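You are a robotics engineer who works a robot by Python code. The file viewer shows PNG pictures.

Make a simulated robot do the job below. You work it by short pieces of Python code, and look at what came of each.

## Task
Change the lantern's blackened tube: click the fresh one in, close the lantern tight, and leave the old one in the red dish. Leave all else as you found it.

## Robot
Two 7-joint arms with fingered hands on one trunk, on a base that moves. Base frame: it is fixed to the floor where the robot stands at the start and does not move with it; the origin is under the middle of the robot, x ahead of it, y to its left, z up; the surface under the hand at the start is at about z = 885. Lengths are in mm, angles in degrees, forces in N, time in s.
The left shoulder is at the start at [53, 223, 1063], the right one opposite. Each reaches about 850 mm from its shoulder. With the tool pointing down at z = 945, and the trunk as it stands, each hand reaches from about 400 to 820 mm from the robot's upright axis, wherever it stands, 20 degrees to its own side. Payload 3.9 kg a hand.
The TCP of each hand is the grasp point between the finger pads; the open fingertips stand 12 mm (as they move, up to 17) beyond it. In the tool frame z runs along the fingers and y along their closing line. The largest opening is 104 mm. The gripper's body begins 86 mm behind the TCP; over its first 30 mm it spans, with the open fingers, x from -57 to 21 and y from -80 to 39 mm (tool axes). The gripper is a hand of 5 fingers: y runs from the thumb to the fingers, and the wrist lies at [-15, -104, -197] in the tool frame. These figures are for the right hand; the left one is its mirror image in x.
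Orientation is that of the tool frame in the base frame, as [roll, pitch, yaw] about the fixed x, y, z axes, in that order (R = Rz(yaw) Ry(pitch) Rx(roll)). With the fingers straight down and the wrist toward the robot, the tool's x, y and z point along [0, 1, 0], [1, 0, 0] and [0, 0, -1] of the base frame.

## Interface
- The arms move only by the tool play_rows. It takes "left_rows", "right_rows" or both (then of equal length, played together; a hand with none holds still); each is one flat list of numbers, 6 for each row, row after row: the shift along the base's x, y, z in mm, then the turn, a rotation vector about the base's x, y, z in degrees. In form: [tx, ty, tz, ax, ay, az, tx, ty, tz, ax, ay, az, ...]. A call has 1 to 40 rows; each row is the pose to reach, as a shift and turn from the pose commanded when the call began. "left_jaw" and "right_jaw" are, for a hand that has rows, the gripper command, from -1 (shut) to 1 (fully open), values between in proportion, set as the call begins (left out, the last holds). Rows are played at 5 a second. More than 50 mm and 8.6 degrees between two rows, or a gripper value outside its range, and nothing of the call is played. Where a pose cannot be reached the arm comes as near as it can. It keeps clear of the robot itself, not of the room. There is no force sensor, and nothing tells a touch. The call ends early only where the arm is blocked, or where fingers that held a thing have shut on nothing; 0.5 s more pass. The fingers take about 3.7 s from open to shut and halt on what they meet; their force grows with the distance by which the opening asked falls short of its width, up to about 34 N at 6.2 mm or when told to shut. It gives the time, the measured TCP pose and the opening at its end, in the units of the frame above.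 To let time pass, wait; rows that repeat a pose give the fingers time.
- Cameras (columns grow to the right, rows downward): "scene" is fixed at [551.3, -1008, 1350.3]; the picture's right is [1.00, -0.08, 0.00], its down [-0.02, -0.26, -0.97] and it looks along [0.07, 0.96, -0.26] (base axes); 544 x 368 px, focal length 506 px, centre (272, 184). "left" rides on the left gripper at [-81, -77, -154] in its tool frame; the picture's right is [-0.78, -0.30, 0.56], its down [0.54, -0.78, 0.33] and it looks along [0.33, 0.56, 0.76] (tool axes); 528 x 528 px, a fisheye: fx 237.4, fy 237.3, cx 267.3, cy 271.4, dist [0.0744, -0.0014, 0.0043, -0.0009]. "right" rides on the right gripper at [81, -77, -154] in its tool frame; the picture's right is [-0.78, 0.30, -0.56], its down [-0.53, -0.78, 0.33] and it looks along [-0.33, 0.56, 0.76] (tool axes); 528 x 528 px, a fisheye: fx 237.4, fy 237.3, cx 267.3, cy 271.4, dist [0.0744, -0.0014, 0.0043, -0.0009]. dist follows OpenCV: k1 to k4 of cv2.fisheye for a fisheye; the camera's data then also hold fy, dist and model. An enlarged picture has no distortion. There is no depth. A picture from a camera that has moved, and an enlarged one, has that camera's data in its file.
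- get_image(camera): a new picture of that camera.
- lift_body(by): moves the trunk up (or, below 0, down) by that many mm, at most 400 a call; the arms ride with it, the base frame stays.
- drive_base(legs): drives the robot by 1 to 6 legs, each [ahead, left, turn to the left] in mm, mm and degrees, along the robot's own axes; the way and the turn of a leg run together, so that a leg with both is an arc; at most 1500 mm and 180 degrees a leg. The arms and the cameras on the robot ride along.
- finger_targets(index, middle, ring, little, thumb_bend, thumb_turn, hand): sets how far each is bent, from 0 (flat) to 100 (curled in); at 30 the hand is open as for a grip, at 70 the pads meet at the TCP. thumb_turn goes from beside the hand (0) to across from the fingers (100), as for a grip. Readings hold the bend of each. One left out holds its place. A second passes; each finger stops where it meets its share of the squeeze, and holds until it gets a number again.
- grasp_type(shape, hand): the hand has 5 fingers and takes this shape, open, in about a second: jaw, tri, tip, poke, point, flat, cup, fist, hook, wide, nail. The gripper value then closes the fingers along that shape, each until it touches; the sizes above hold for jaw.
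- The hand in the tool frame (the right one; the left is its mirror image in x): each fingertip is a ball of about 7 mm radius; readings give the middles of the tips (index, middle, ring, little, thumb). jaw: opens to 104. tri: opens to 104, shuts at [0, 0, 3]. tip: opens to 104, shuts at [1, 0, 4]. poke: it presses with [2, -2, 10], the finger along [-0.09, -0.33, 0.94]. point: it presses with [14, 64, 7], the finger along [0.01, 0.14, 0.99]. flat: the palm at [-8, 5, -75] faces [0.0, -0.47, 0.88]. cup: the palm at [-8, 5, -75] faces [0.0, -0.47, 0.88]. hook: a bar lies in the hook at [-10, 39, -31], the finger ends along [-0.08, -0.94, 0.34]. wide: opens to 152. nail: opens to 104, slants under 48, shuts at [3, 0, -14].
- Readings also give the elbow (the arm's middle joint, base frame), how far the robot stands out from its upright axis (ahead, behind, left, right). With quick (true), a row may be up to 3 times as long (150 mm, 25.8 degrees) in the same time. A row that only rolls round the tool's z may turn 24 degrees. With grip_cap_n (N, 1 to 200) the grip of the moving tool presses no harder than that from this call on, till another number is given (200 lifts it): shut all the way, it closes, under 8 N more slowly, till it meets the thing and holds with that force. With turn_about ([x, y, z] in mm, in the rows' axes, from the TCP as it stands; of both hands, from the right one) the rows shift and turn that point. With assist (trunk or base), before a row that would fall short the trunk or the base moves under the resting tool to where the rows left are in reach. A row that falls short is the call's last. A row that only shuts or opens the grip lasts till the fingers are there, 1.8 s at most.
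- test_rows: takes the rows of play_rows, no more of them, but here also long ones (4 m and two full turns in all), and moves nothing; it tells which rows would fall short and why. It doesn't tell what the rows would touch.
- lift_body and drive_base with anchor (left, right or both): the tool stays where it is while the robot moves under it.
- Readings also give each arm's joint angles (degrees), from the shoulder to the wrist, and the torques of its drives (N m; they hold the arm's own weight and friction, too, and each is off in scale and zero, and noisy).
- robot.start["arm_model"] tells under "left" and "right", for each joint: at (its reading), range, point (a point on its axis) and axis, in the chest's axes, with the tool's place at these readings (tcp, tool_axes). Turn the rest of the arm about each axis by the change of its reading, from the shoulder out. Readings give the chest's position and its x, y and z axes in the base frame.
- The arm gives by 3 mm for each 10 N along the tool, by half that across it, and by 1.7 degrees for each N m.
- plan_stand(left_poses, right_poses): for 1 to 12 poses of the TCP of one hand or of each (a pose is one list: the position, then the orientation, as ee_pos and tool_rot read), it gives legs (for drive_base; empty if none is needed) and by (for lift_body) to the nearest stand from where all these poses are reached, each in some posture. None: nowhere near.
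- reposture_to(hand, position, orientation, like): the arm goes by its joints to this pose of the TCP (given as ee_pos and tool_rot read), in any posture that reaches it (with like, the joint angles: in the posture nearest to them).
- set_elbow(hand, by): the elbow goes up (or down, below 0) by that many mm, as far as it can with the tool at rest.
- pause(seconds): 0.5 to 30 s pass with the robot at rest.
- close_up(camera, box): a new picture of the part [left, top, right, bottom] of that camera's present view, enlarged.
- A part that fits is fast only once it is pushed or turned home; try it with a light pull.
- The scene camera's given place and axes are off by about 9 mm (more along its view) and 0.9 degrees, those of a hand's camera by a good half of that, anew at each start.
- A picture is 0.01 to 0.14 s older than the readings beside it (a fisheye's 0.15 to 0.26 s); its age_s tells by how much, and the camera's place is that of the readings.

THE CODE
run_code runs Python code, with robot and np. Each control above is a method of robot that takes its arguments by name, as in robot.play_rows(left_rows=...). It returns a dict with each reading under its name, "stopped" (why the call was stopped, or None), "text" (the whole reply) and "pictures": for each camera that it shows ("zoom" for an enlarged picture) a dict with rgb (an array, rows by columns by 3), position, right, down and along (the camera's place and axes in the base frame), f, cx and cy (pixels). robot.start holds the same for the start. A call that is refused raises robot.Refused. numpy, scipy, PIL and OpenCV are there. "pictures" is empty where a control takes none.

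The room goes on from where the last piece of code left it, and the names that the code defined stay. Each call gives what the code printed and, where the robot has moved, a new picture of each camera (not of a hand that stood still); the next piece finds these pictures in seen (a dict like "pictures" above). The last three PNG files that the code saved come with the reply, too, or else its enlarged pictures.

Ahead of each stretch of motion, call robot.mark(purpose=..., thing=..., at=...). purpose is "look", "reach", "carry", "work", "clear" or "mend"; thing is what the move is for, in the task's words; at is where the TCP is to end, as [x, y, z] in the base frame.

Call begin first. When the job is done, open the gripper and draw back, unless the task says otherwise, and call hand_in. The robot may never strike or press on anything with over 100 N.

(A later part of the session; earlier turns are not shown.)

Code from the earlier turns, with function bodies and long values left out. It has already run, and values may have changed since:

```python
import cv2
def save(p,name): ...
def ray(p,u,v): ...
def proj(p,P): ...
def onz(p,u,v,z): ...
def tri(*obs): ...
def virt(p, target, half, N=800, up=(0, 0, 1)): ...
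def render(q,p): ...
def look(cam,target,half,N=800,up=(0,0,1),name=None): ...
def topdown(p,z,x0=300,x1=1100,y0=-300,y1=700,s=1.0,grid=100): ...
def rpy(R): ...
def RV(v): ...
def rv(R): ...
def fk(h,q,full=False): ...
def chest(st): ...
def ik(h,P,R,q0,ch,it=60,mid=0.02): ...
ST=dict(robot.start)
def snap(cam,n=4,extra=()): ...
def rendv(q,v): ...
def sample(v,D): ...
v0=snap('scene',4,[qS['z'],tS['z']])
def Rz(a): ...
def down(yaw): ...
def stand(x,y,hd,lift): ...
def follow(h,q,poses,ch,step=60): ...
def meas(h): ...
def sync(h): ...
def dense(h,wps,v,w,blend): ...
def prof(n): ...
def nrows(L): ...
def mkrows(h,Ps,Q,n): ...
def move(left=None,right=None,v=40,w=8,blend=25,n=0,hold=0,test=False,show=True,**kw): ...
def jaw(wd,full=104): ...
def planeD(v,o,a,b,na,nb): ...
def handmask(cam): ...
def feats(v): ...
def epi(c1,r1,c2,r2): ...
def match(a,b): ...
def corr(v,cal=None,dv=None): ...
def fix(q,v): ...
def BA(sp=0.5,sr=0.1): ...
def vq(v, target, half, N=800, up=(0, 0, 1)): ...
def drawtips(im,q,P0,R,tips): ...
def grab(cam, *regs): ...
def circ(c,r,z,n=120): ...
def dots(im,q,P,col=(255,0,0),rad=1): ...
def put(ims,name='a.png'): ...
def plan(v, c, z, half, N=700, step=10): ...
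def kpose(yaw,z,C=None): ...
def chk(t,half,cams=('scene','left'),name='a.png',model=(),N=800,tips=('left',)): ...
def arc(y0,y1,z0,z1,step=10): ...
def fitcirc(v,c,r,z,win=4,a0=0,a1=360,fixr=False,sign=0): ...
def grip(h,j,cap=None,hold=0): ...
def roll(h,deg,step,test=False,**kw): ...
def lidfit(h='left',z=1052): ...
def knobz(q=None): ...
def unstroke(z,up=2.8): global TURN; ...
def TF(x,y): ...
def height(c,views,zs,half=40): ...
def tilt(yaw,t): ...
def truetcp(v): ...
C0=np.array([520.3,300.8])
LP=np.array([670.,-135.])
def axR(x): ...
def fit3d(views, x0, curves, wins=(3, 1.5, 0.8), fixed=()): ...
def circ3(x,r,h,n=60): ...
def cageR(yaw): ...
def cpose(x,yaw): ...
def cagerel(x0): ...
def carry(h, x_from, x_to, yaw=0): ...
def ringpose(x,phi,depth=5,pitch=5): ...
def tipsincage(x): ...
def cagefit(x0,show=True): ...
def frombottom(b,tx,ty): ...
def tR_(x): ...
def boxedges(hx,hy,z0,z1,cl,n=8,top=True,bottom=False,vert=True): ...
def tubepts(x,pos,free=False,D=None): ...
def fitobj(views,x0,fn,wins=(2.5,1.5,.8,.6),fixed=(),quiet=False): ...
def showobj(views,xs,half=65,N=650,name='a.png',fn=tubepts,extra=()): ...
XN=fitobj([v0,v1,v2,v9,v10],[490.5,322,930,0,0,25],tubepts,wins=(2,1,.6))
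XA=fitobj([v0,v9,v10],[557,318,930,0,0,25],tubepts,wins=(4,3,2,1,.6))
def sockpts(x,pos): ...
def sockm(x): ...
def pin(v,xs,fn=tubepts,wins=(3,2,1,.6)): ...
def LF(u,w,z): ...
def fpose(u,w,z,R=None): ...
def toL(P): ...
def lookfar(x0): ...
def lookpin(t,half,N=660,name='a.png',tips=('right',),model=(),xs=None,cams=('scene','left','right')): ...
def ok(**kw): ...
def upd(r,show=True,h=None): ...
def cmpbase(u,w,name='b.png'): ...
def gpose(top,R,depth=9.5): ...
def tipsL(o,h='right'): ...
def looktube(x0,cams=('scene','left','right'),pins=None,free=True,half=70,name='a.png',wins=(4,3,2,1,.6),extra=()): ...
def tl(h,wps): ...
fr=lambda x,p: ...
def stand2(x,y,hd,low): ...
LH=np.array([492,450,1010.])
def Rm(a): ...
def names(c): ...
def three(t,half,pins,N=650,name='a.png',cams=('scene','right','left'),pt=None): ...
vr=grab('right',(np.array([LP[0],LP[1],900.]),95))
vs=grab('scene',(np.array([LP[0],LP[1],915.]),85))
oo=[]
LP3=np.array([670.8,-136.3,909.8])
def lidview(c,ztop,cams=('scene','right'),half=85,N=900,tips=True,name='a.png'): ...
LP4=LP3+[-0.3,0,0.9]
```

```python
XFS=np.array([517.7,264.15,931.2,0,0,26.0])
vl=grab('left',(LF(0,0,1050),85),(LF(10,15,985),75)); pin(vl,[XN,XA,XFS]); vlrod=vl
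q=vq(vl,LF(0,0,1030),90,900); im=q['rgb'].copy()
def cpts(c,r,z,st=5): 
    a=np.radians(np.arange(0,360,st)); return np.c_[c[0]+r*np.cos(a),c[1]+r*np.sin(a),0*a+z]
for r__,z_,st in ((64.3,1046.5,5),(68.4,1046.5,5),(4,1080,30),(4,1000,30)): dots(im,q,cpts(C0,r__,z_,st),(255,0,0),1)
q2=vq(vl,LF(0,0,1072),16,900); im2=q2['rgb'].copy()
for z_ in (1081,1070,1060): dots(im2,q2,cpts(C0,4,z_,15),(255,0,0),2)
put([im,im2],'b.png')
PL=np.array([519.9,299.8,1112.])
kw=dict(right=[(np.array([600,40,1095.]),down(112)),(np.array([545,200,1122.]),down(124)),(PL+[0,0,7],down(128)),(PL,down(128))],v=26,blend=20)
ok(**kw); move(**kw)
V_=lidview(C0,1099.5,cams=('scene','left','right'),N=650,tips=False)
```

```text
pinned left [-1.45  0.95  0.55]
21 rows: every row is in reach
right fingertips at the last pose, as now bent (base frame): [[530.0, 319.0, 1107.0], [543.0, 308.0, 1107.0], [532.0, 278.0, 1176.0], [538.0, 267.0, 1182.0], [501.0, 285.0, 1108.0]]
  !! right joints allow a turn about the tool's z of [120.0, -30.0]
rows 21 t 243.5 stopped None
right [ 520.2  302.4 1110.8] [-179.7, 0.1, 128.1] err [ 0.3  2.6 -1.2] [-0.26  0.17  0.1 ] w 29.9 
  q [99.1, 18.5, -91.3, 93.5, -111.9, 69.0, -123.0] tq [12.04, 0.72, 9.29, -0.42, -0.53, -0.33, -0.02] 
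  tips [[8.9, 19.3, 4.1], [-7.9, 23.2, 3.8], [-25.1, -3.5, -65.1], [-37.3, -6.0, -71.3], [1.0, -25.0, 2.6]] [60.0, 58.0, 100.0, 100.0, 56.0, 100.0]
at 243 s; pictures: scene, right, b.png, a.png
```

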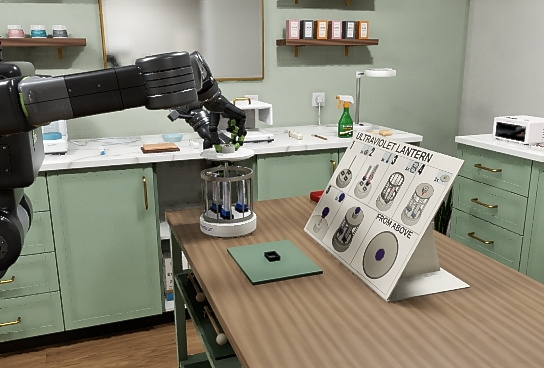

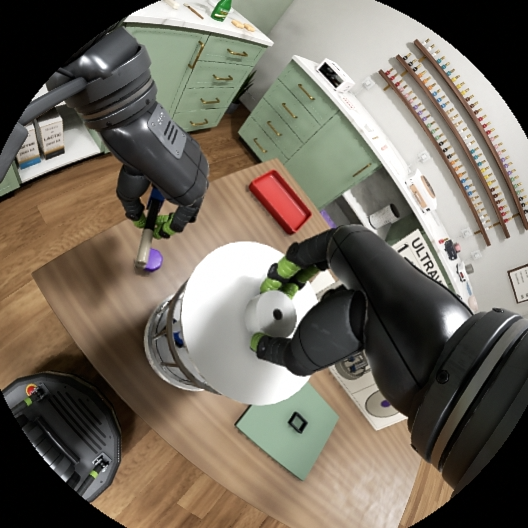

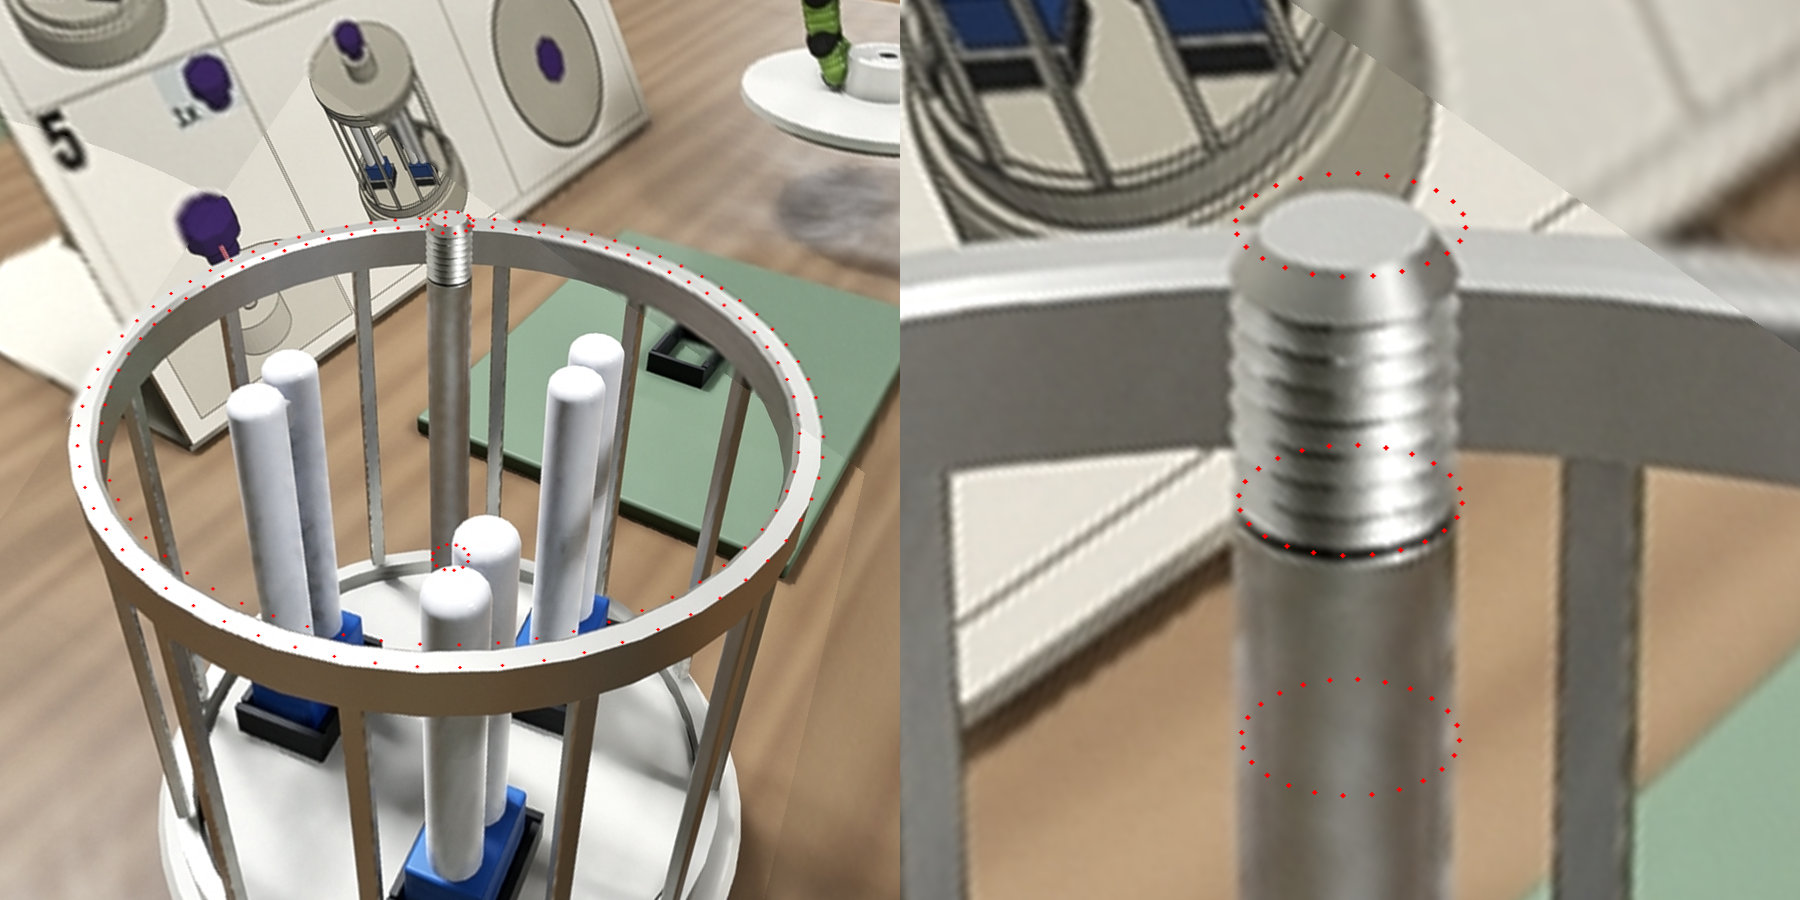

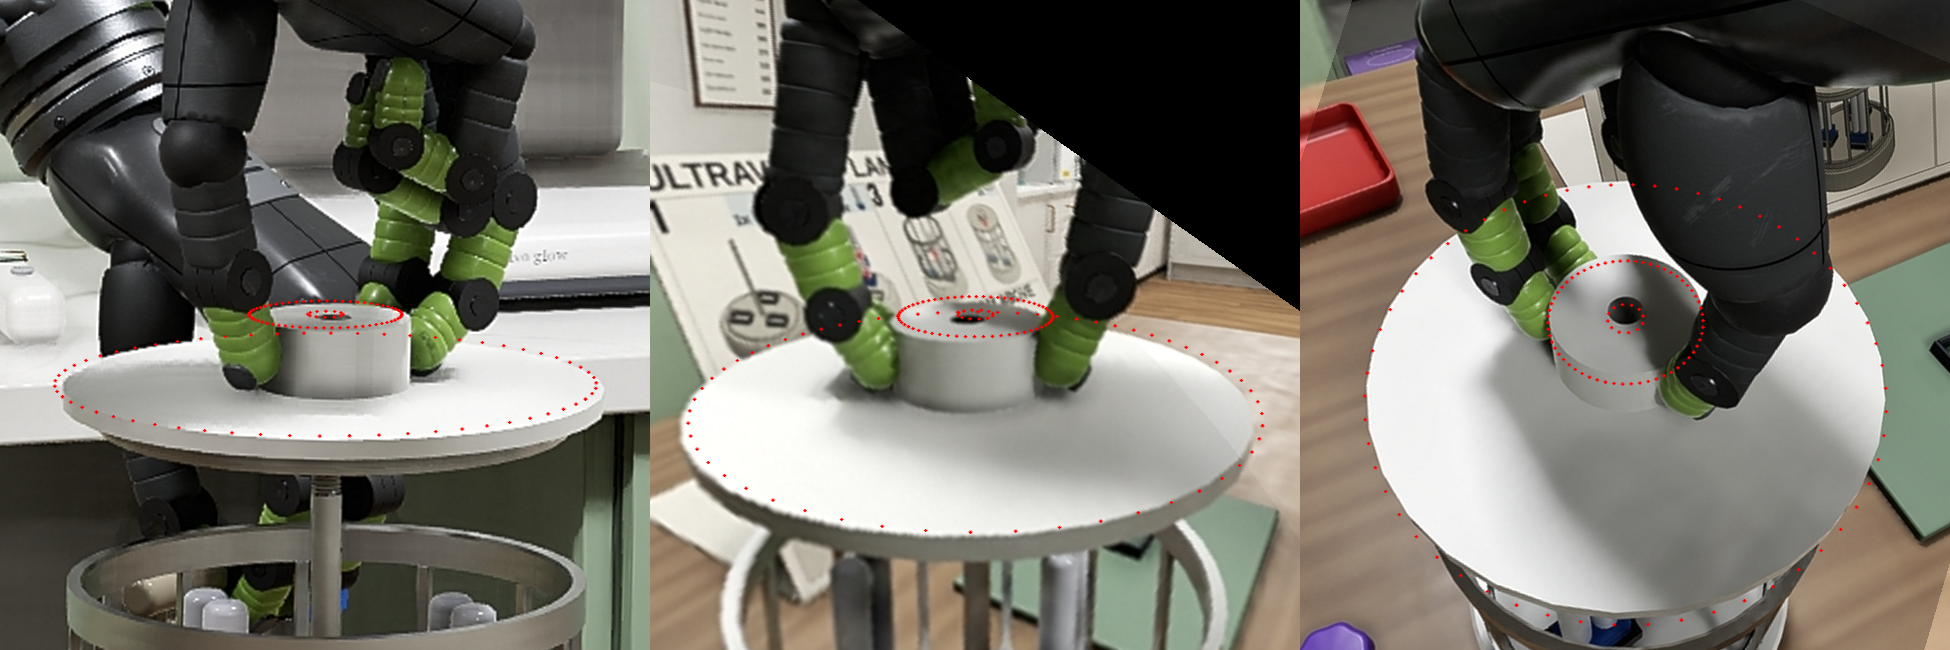

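```python
PL2=np.array([519.5,299.5,1107.5])
move(right=[(PL2,down(128))],v=2.5)
def lateral(v_,c,r,z,half=85,N=1700,dz=0):
    # offset of a horizontal circle's left and right extremes from the model, across the line of sight (mm)
    q=vq(v_,np.array([c[0],c[1],z]),half,N); pts=cpts(c,r,z,1); uv=np.array(proj(q,pts))
    if uv.shape[0]==2: uv=uv.T
    return q,uv
V_=[grab(c_,(LF(0,0,1085),95),(LF(0,0,985),80)) for c_ in ('scene','left','right')]
for v_ in V_[1:2]: pin(v_,[XN,XA,XFS])
rowsim=[]
for v_ in V_:
    col=[]
    for (r__,z_) in ((70.9,1094.3),(68.4,1046.5)):
        q,uv=lateral(v_,C0,r__,z_); im=q['rgb'].copy(); dots(im,q,cpts(C0,r__,z_,2),(255,0,0),1)
        pr=[]
        for i in (uv[:,0].argmin(),uv[:,0].argmax()):
            u0,w0=int(round(uv[i,0])),int(round(uv[i,1])); pad=np.pad(im,((200,200),(200,200),(0,0)))
            pr.append(cv2.resize(pad[w0+200-80:w0+200+80,u0+200-80:u0+200+80],(320,320),interpolation=cv2.INTER_CUBIC))
        col.append(np.hstack(pr))
    rowsim.append(np.vstack(col))
put(rowsim)
```

```text
!! right joints allow a turn about the tool's z of [120.0, -30.0]
rows 2 t 244.1 stopped None
right [ 521.   299.4 1106.2] [-179.7, 0.1, 128.1] err [ 1.5 -0.1 -1.3] [-0.26  0.17  0.1 ] w 29.9 
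  q [98.7, 18.7, -91.6, 93.7, -112.2, 68.7, -122.8] tq [12.07, -0.41, 9.2, -0.88, -0.58, -0.32, 0.01] 
  tips [[8.9, 19.3, 4.1], [-7.9, 23.2, 3.8], [-25.1, -3.5, -65.1], [-37.3, -6.0, -71.3], [1.0, -25.0, 2.6]] [60.0, 58.0, 100.0, 100.0, 56.0, 100.0]
pinned left [0.52 0.58 1.4 ]
at 244 s; pictures: scene, right, a.png
```

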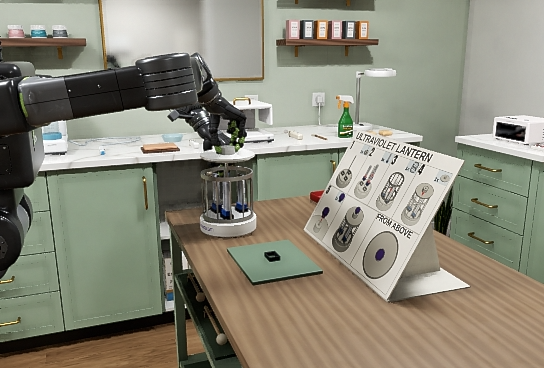

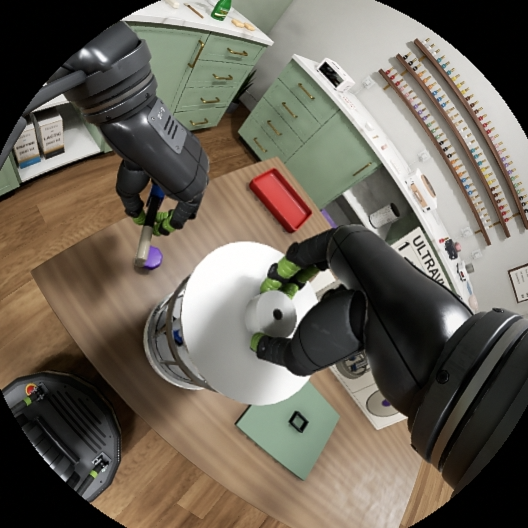

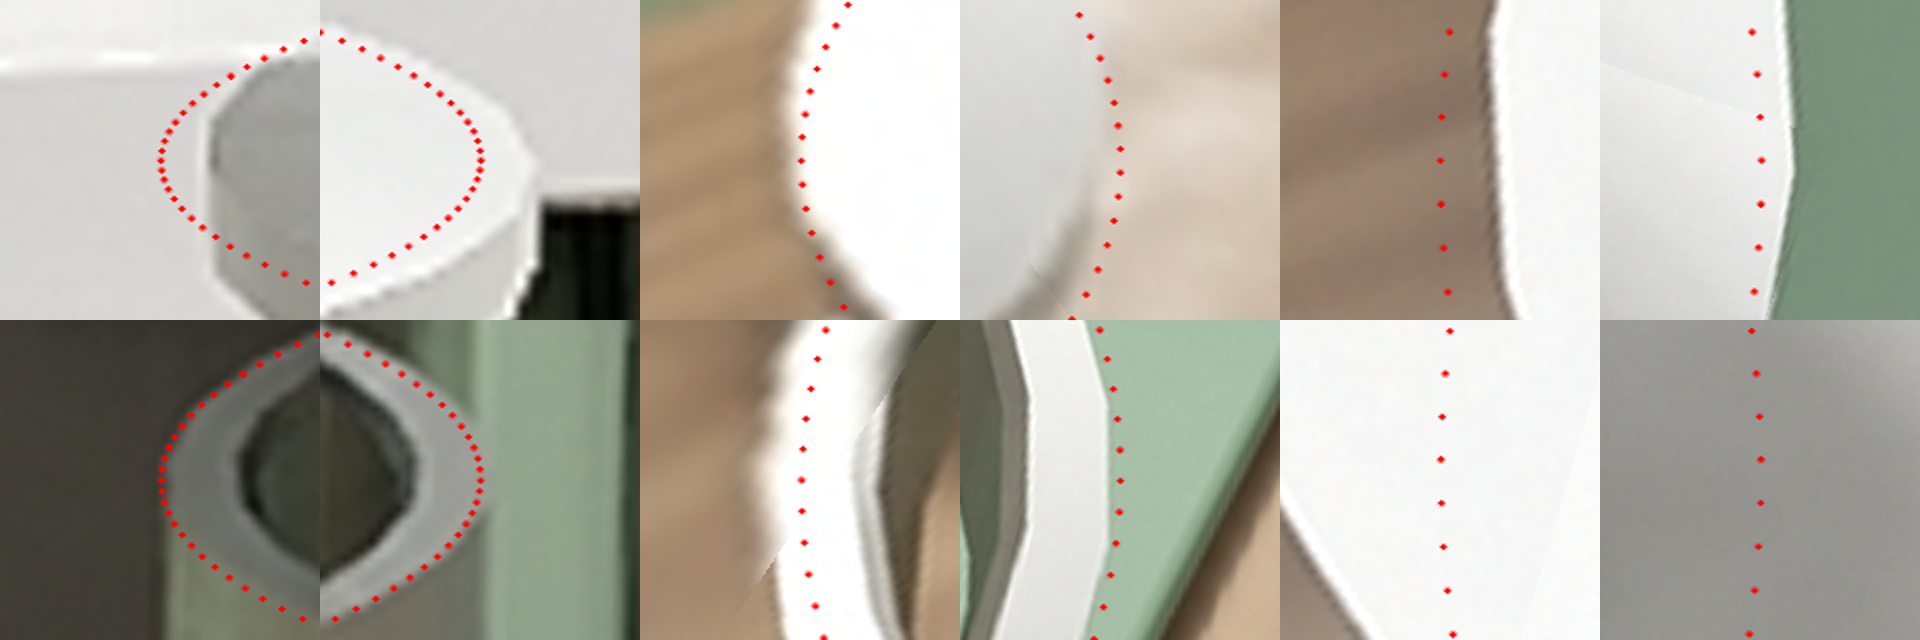

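```python
PL3=np.array([517.3,300.6,1106.0])
move(right=[(PL3,down(128))],v=1.6)
def lidlat(ztop):
    V_=[grab(c_,(LF(0,0,ztop-9),95),(LF(0,0,985),80)) for c_ in ('scene','left')]
    pin(V_[1],[XN,XA,XFS])
    rowsim=[]
    for v_ in V_:
        col=[]
        for (r__,z_) in ((20,ztop+18),(70.9,ztop),(68.4,1046.5)):
            q,uv=lateral(v_,C0,r__,z_); im=q['rgb'].copy(); dots(im,q,cpts(C0,r__,z_,2 if r__>30 else 6),(255,0,0),1)
            pr=[]
            for i in (uv[:,0].argmin(),uv[:,0].argmax()):
                u0,w0=int(round(uv[i,0])),int(round(uv[i,1])); pad=np.pad(im,((200,200),(200,200),(0,0)))
                pr.append(cv2.resize(pad[w0+200-80:w0+200+80,u0+200-80:u0+200+80],(320,320),interpolation=cv2.INTER_CUBIC))
            col.append(np.hstack(pr))
        rowsim.append(np.vstack(col))
    put(rowsim); return V_
V_=lidlat(1092.8)
```

```text
!! right joints allow a turn about the tool's z of [120.0, -30.0]
rows 2 t 244.8 stopped None
right [ 518.1  300.3 1104.3] [-179.7, 0.1, 128.1] err [ 0.8 -0.3 -1.7] [-0.26  0.17  0.1 ] w 29.9 
  q [98.6, 18.6, -91.7, 94.3, -112.6, 68.8, -122.1] tq [12.5, -0.38, 9.51, -0.72, -0.56, -0.23, 0.01] 
  tips [[8.9, 19.3, 4.1], [-7.9, 23.2, 3.8], [-25.1, -3.5, -65.1], [-37.3, -6.0, -71.3], [1.0, -25.0, 2.6]] [60.0, 58.0, 100.0, 100.0, 56.0, 100.0]
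pinned left [0.22 0.73 1.89]
at 245 s; pictures: scene, right, a.png
```

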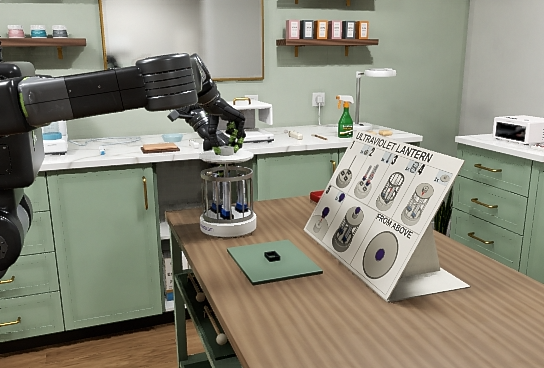

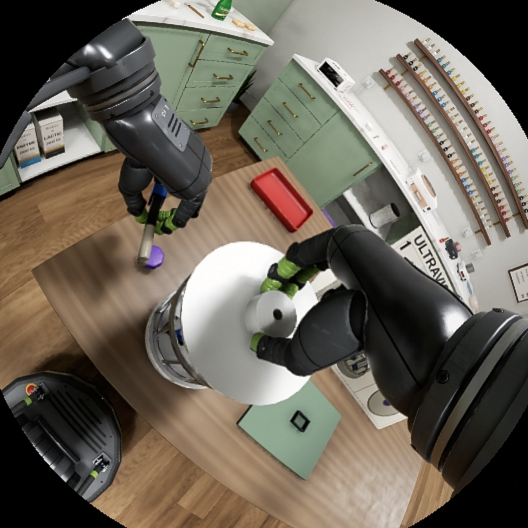

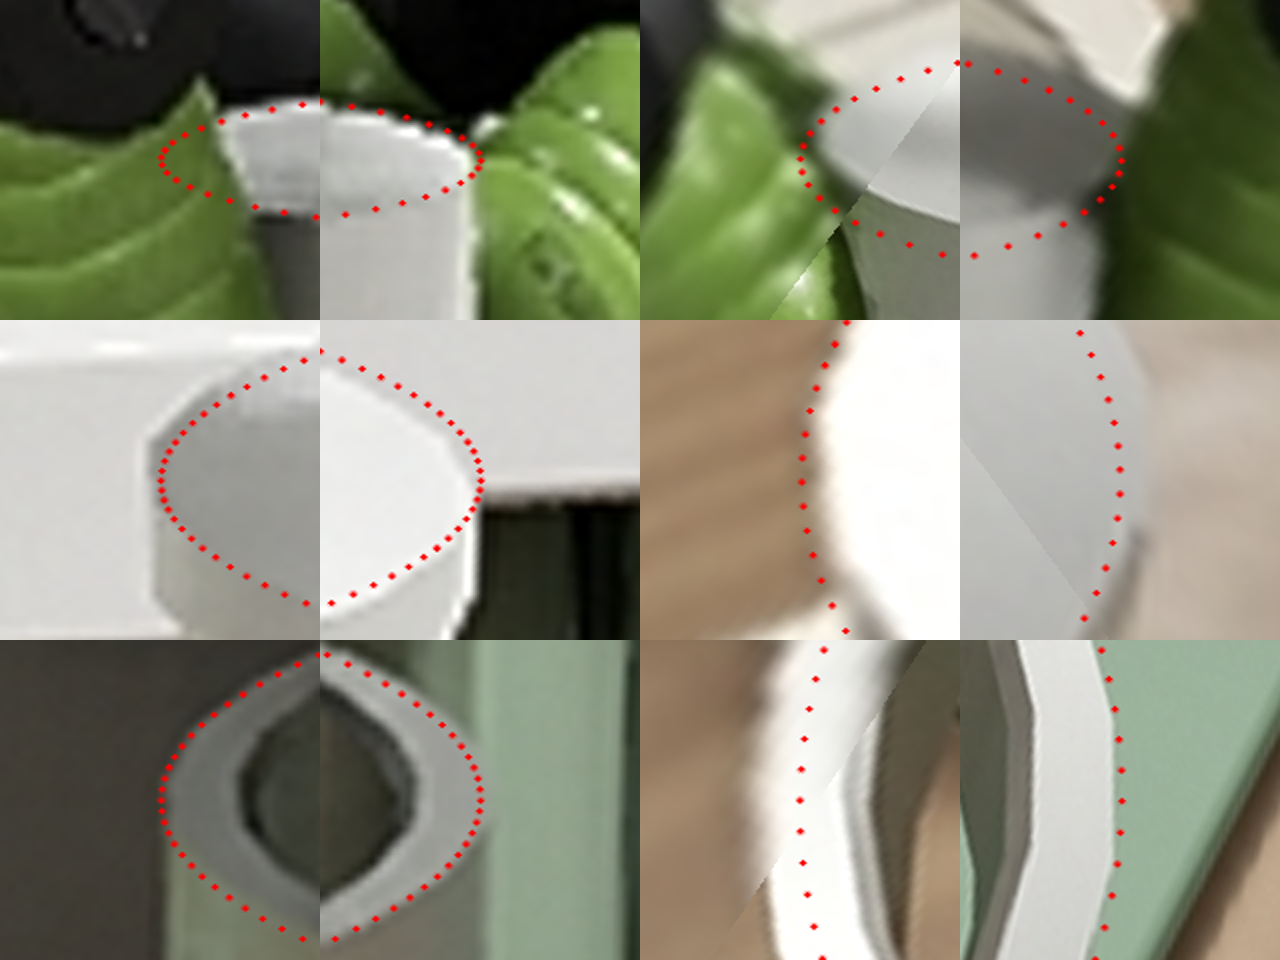

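```python
PL4=np.array([517.8,301.3,1104.5])
move(right=[(PL4,down(128)),(PL4+[0,0,-8],down(128))],v=2,blend=0.5)
V_=lidlat(1083.5)
```

```text
!! right joints allow a turn about the tool's z of [120.0, -30.0]
rows 7 t 246.5 stopped None
right [ 518.4  299.7 1096.5] [-179.8, 0.1, 128.1] err [ 0.6 -1.6  0. ] [-0.2  0.1  0.1] w 29.9 
  q [97.8, 18.6, -92.3, 94.5, -113.7, 68.2, -121.5] tq [11.76, 0.45, 9.05, 0.25, -0.36, -0.25, 0.02] 
  tips [[8.9, 19.3, 4.1], [-7.9, 23.2, 3.8], [-25.1, -3.5, -65.1], [-37.3, -6.0, -71.3], [1.0, -25.0, 2.6]] [60.0, 58.0, 100.0, 100.0, 56.0, 100.0]
pinned left [0.45 0.37 2.23]
at 247 s; pictures: scene, right, a.png
```

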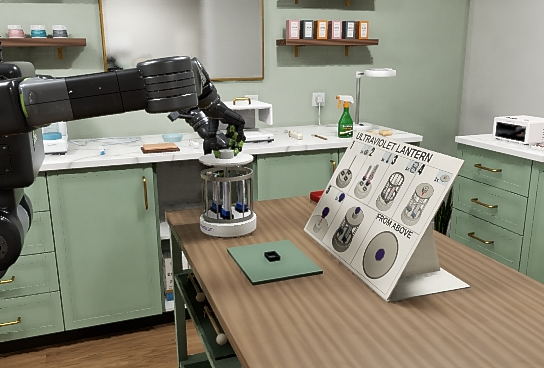

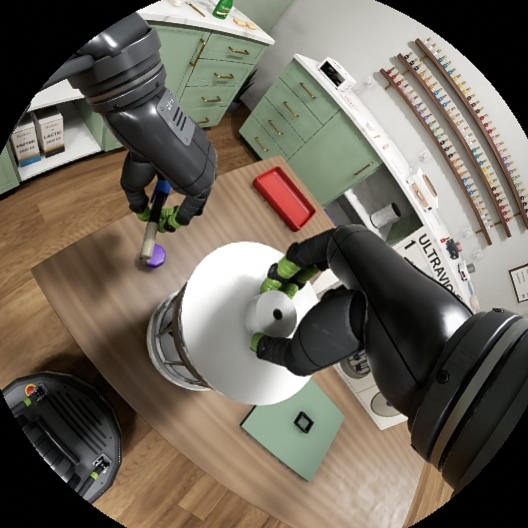

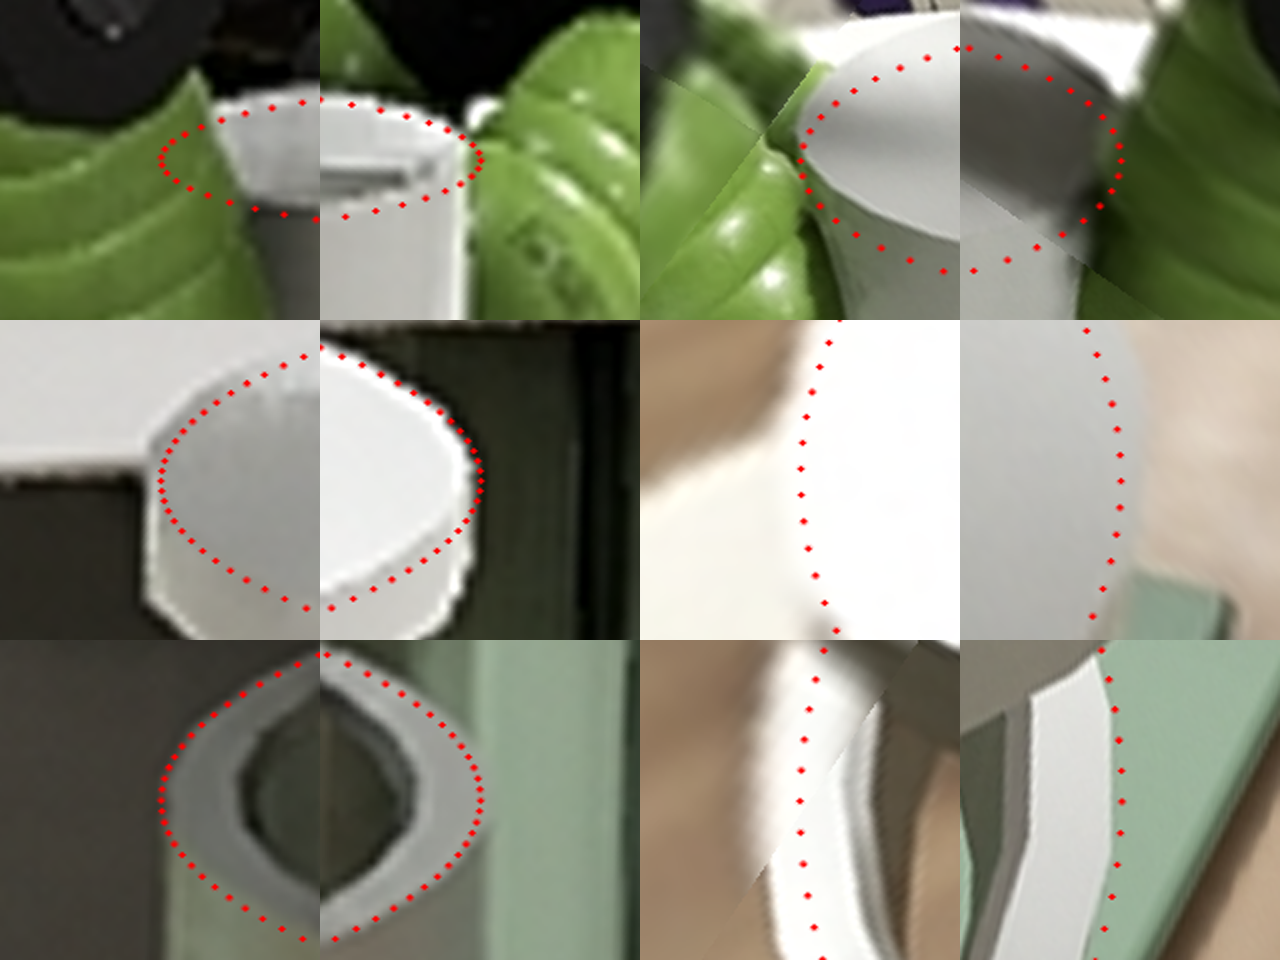

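```python
PL5=np.array([518.4,301.4,1094.5])
move(right=[(PL5,down(128)),(np.array([518.4,301.4,1072.]),down(128))],v=4,blend=0.5)
tqa=np.array(ST['right_joint torques'])
assert tqa[0]>10.8 and tqa[2]>7.8, 'loaded'
move(right=[(np.array([518.4,301.4,1064.3]),down(128))],v=2)
V_=lidview(C0,1052,cams=('scene','left','right'),N=650,tips=False,name='b.png')
V_=lidlat(1052)
```

```text
!! right joints allow a turn about the tool's z of [120.0, -30.0]
rows 8 t 248.3 stopped None
right [ 519.4  301.1 1071.6] [-179.7, 0.1, 128.1] err [ 1.  -0.3 -0.4] [-0.26  0.17  0.1 ] w 29.9 
  q [95.6, 18.4, -93.7, 94.4, -116.3, 66.5, -120.4] tq [12.08, -0.5, 9.32, -0.43, -0.55, -0.33, -0.05] 
  tips [[8.9, 19.3, 4.1], [-7.9, 23.2, 3.8], [-25.1, -3.5, -65.1], [-37.3, -6.0, -71.3], [1.0, -25.0, 2.6]] [60.0, 58.0, 100.0, 100.0, 56.0, 100.0]
  !! right joints allow a turn about the tool's z of [120.0, -30.0]
rows 5 t 249.4 stopped None
right [ 518.6  301.9 1065. ] [-179.7, 0.1, 128.1] err [0.2 0.5 0.7] [-0.26  0.17  0.1 ] w 29.9 
  q [95.0, 18.5, -94.2, 94.8, -117.2, 66.1, -119.8] tq [11.92, 0.29, 9.2, 0.36, -0.45, -0.31, 0.01] 
  tips [[8.9, 19.3, 4.1], [-7.9, 23.2, 3.8], [-25.1, -3.5, -65.1], [-37.3, -6.0, -71.3], [1.0, -25.0, 2.6]] [60.0, 58.0, 100.0, 100.0, 56.0, 100.0]
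pinned left [ 4.77 -3.76 -4.45]
at 249 s; pictures: scene, right, b.png, a.png
```

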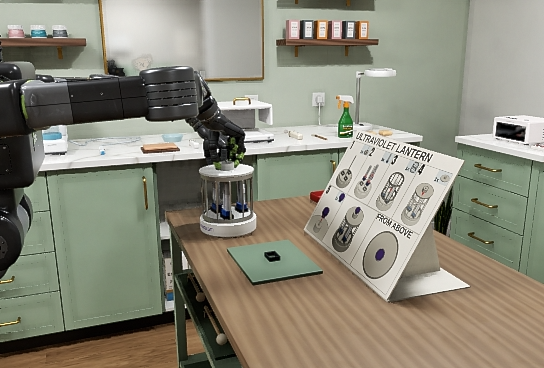

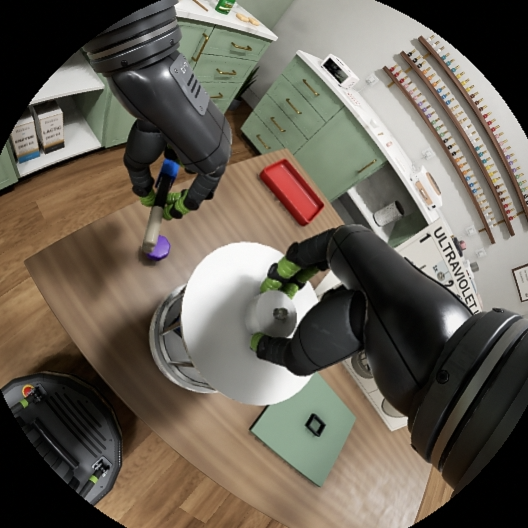

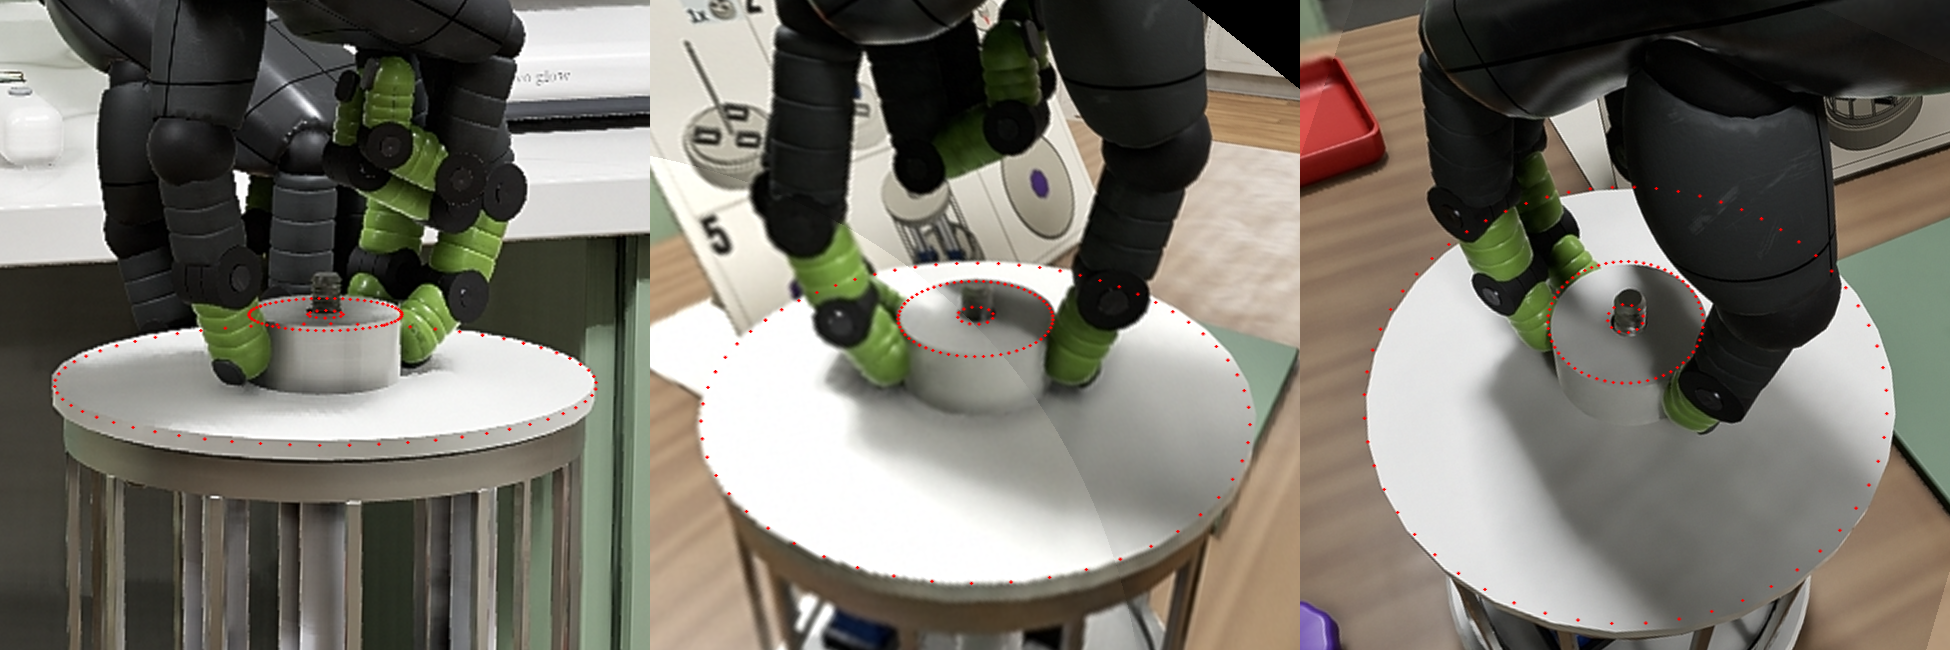

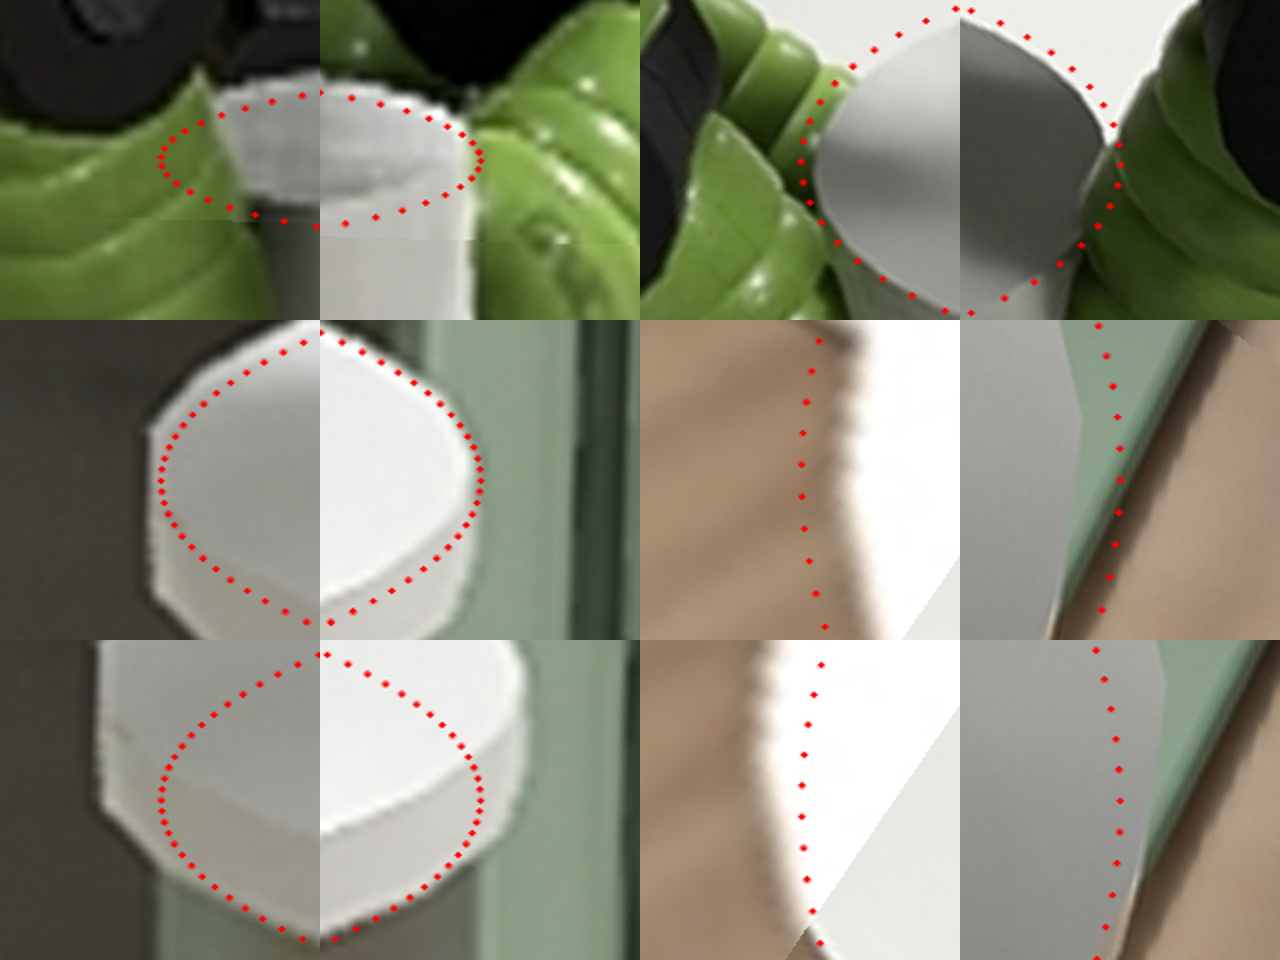

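```python
PL6=np.array([518.5,301.4,1063.0])
move(right=[(PL6,down(128))],v=2)
RPARK=np.array([500,-40,1110.])
robot.mark(purpose='clear',thing='lantern lid',at=[float(a) for a in RPARK])
grip('right',jaw(62),hold=4)
assert ST['right_width']>50
kw=dict(right=[(PL6+[0,0,55],down(128)),(np.array([515,200,1125.]),down(124)),(RPARK,down(115))],v=35,blend=15)
ok(**kw); move(**kw)
vs=grab('scene',(LF(0,0,1050),85)); oo=[]
for v_ in (vs,v0):
    q=vq(v_,LF(0,0,1050),80,950); im=q['rgb'].copy()
    for r__,z_ in ((70.9,1052),(20,1070)): dots(im,q,cpts(C0,r__,z_,5),(255,0,0),1)
    oo.append(im[200:750])
put(oo)
```

```text
!! right joints allow a turn about the tool's z of [120.0, -30.0]
rows 1 t 249.9 stopped None
right [ 518.7  301.6 1062.5] [-179.8, 0.1, 128.1] err [ 0.2  0.2 -0.5] [-0.2  0.1  0.1] w 29.9 
  q [94.9, 18.5, -94.2, 94.8, -117.4, 66.0, -119.7] tq [11.31, -1.24, 8.49, -0.1, -0.39, -0.35, 0.0] 
  tips [[8.9, 19.3, 4.1], [-7.9, 23.2, 3.8], [-25.1, -3.5, -65.1], [-37.3, -6.0, -71.3], [1.0, -25.0, 2.6]] [60.0, 58.0, 100.0, 100.0, 56.0, 100.0]
  !! right joints allow a turn about the tool's z of [120.0, -30.0]
rows 1 t 252.1 stopped None
right [ 518.   301.1 1062.6] [-179.8, 0.1, 128.1] err [-0.5 -0.3 -0.4] [-0.2  0.1  0.1] w 62.2 
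  q [94.8, 18.5, -94.3, 94.8, -117.5, 65.9, -119.7] tq [11.67, 0.02, 8.58, 0.04, -0.37, -0.18, -0.01] 
  tips [[8.7, 38.0, 4.5], [-7.7, 36.8, 3.8], [-24.7, -7.0, -55.1], [-36.3, -9.1, -61.9], [0.1, -38.6, 3.3]] [46.0, 47.0, 95.0, 96.0, 46.0, 100.0]
13 rows: every row is in reach
right fingertips at the last pose, as now bent (base frame): [[531.0, -16.0, 1105.0], [537.0, -31.0, 1105.0], [505.0, -65.0, 1164.0], [508.0, -76.0, 1171.0], [465.0, -57.0, 1106.0]]
  !! right joints allow a turn about the tool's z of [320.0, -20.0]
rows 13 t 256.0 stopped None
right [ 500.8  -40.  1110.4] [179.9, 0.1, 115.1] err [0.8 0.  0.4] [-0.05 -0.13  0.1 ] w 62.8 
  q [100.7, 78.1, -90.0, 127.5, -106.3, 68.5, -137.3] tq [5.93, -3.25, 7.99, -0.4, -0.39, -0.28, 0.01] 
  tips [[8.7, 38.0, 4.5], [-8.6, 37.5, 3.6], [-24.7, -7.0, -55.1], [-36.3, -9.1, -61.9], [0.1, -38.6, 3.3]] [46.0, 46.0, 95.0, 96.0, 46.0, 100.0]
at 256 s; pictures: scene, right, a.png
```

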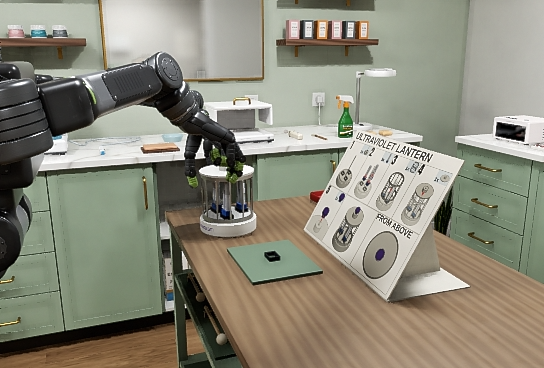

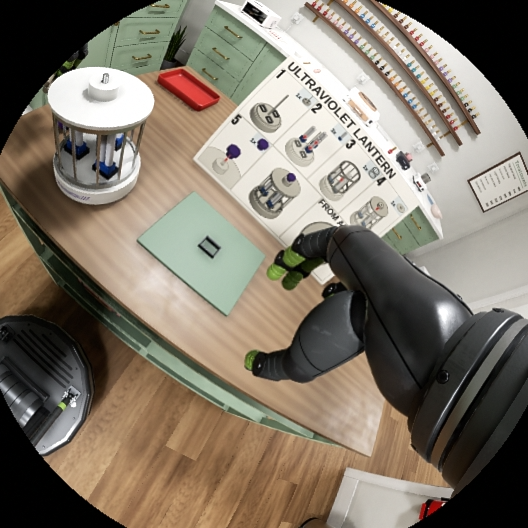

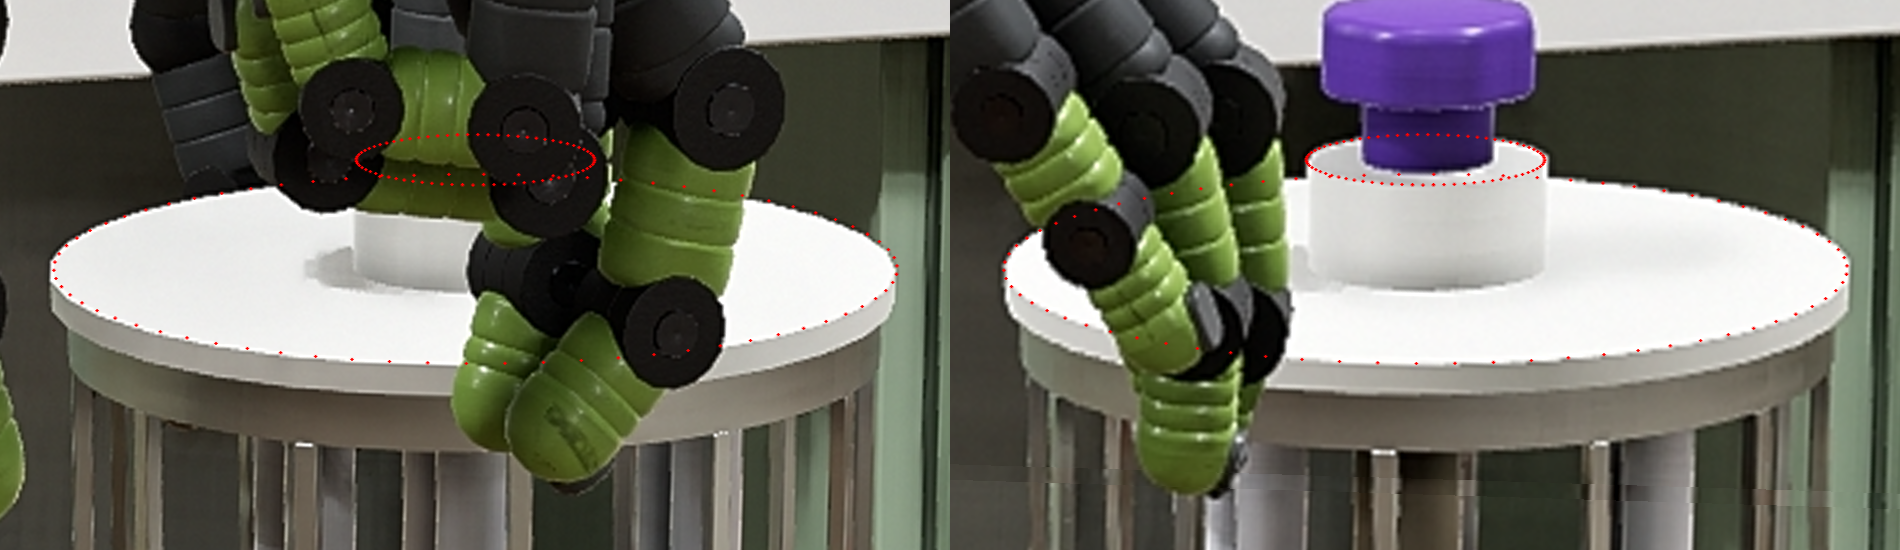

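```python
qL=ST['left_joint angles']
def pitch(yaw,t): return down(yaw)@RV([-t,0,0])
for (bx,by,hd) in ((82,149,-15),(75,175,-12)):
    print('stance',bx,by,hd)
    chs=stand2(bx,by,hd,False)
    ps=[(LH,down(60)),(np.array([700,490,990.]),pitch(95,8)),(np.array([848,505,950.]),pitch(110,15)),(np.array([848,505,905.]),pitch(110,15)),(np.array([800,500,990.]),pitch(105,10)),(np.array([505,441,980.]),down(60)),(np.array([505,441,910.]),down(60)),(np.array([505,441,1120.]),down(100)),(np.array([520,301,1120.]),down(170))]
    ps+=[(np.array([520,301,1095.]),down(y)) for y in (182,140,100,60,20,-20,-43)]
    o=follow('left',qL,ps,chs)
```

```text
stance 82 149 -15
left [ 492.  450. 1010.] [180.   0.  60.] err 0.0 0.0 [ 73. 106. -86. 129.  77. -41.  14.] elbow [ 168.  687. 1274.]
left [700. 490. 990.] [172.   0.  95.] err 0.0 0.0 [ 66.  78. -77.  97.  48. -49.  55.] elbow [ 310.  644. 1222.]
left [848. 505. 950.] [165.   0. 110.] err 0.0 0.0 [ 67.  51. -74.  55.  35. -44.  60.] elbow [ 411.  540. 1169.]
left [848. 505. 905.] [165.   0. 110.] err 0.0 0.0 [ 62.  47. -73.  49.  32. -39.  63.] elbow [ 413.  525. 1148.]
left [800. 500. 990.] [170.   0. 105.] err 0.0 0.0 [ 65.  60. -67.  71.  43. -53.  52.] elbow [ 380.  583. 1184.]
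left [505. 441. 980.] [180.   0.  60.] err 0.0 0.0 [ 50. 102. -71. 127.  70. -33.  22.] elbow [ 201.  682. 1289.]
left [505. 441. 910.] [180.   0.  60.] err 0.0 0.0 [ 44.  96. -78. 122.  52. -25.  33.] elbow [ 228.  678. 1265.]
left [ 505.  441. 1120.] [180.   0. 100.] err 0.0 0.0 [ 54.  97. -41. 137.  69. -81.  68.] elbow [ 220.  679. 1282.]
left [ 520.  301. 1120.] [180.   0. 170.] err 0.0 0.0 [ 132.   34. -131.  114.  104. -100.  158.] elbow [ 402.  468. 1431.]
left [ 520.  301. 1095.] [ 180.    0. -178.] err 0.0 0.0 [ 129.   31. -133.  109.  109.  -99.  167.] elbow [ 414.  452. 1423.]
left [ 520.  301. 1095.] [180.   0. 140.] err 0.0 0.0 [ 126.   44. -124.  126.   82.  -98.  139.] elbow [ 404.  515. 1389.]
left [ 520.  301. 1095.] [180.   0. 100.] err 0.0 0.0 [ 117.   63. -112.  136.   64.  -88.   98.] elbow [ 367.  595. 1322.]
left [ 520.  301. 1095.] [180.   0.  60.] err 0.0 0.0 [ 99.  78. -91. 133.  72. -67.  44.] elbow [ 315.  642. 1266.]
left [ 520.  301. 1095.] [180.   0.  20.] err 0.0 0.0 [ 88.  78. -80. 119. 103. -61. -15.] elbow [ 316.  643. 1253.]
left [ 520.  301. 1095.] [180.   0. -20.] err 0.0 0.0 [ 81.  67. -71. 103. 121. -82. -59.] elbow [ 363.  608. 1236.]
left [ 520.  301. 1095.] [180.   0. -43.] err 0.0 0.0 [ 90.  61. -83.  95. 128. -92. -81.] elbow [ 391.  581. 1255.]
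stance 75 175 -12
left [ 492.  450. 1010.] [180.   0.  60.] err 0.0 0.0 [ 69.  96. -81. 129.  72. -45.  22.] elbow [ 186.  712. 1261.]
left [700. 490. 990.] [172.   0.  95.] err 0.0 0.0 [ 66.  69. -73.  95.  46. -53.  55.] elbow [ 315.  656. 1203.]
left [848. 505. 950.] [165.   0. 110.] err 0.0 0.0 [ 68.  42. -72.  49.  33. -45.  58.] elbow [ 410.  538. 1162.]
left [848. 505. 905.] [165.   0. 110.] err 0.0 0.0 [ 64.  38. -71.  42.  30. -39.  60.] elbow [ 411.  521. 1142.]
left [800. 500. 990.] [170.   0. 105.] err 0.0 0.0 [ 65.  51. -64.  67.  40. -56.  50.] elbow [ 380.  586. 1170.]
left [505. 441. 980.] [180.   0.  60.] err 0.0 0.0 [ 51.  92. -68. 126.  65. -41.  26.] elbow [ 209.  708. 1254.]
left [505. 441. 910.] [180.   0.  60.] err 0.0 0.0 [ 43.  87. -72. 121.  52. -33.  33.] elbow [ 227.  702. 1231.]
left [ 505.  441. 1120.] [180.   0. 100.] err 0.0 0.0 [ 78.  84. -62. 135.  65. -90.  70.] elbow [ 252.  694. 1250.]
left [ 520.  301. 1120.] [180.   0. 170.] err 0.0 0.0 [ 130.   25. -129.  107.  106.  -98.  156.] elbow [ 392.  462. 1437.]
left [ 520.  301. 1095.] [ 180.    0. -178.] err 0.0 0.0 [ 127.   22. -132.  103.  112.  -97.  165.] elbow [ 402.  445. 1428.]
left [ 520.  301. 1095.] [180.   0. 140.] err 0.0 0.0 [ 124.   35. -122.  120.   85.  -95.  139.] elbow [ 398.  511. 1400.]
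left [ 520.  301. 1095.] [180.   0. 100.] err 0.0 0.0 [ 114.   54. -109.  131.   65.  -87.  100.] elbow [ 374.  595. 1333.]
left [ 520.  301. 1095.] [180.   0.  60.] err 0.0 0.0 [102.  68. -95. 129.  71. -65.  48.] elbow [ 329.  649. 1280.]
left [ 520.  301. 1095.] [180.   0.  20.] err 0.0 0.0 [ 92.  69. -85. 116. 101. -60. -12.] elbow [ 327.  652. 1259.]
left [ 520.  301. 1095.] [180.   0. -20.] err 0.0 0.0 [ 82.  58. -72.  99. 119. -81. -58.] elbow [ 370.  614. 1233.]
left [ 520.  301. 1095.] [180.   0. -43.] err 0.0 0.0 [ 90.  52. -83.  90. 127. -91. -80.] elbow [ 395.  585. 1255.]
at 256 s; pictures: none, as the robot has not moved
```

```python
vr=grab('right',(np.array([250,150,200.]),330)); vl=grab('left',(np.array([250,250,200.]),330))
oo=[]
for v_ in (vr,vl):
    q=vq(v_,np.array([280,170,200.]),400,900,up=(0.968,0.25,0)); im=q['rgb'].copy()
    for r__,col in ((280,(255,0,0)),(320,(255,255,0))):
        for z_ in (60,250): dots(im,q,cpts((33.2,136.3),r__,z_,3),col,1 if z_<100 else 2)
    oo.append(im)
put(oo); print(ST['stands out'])
```

```text
[583.0, 322.0, 535.0, 607.0]
at 256 s; pictures: a.png
```

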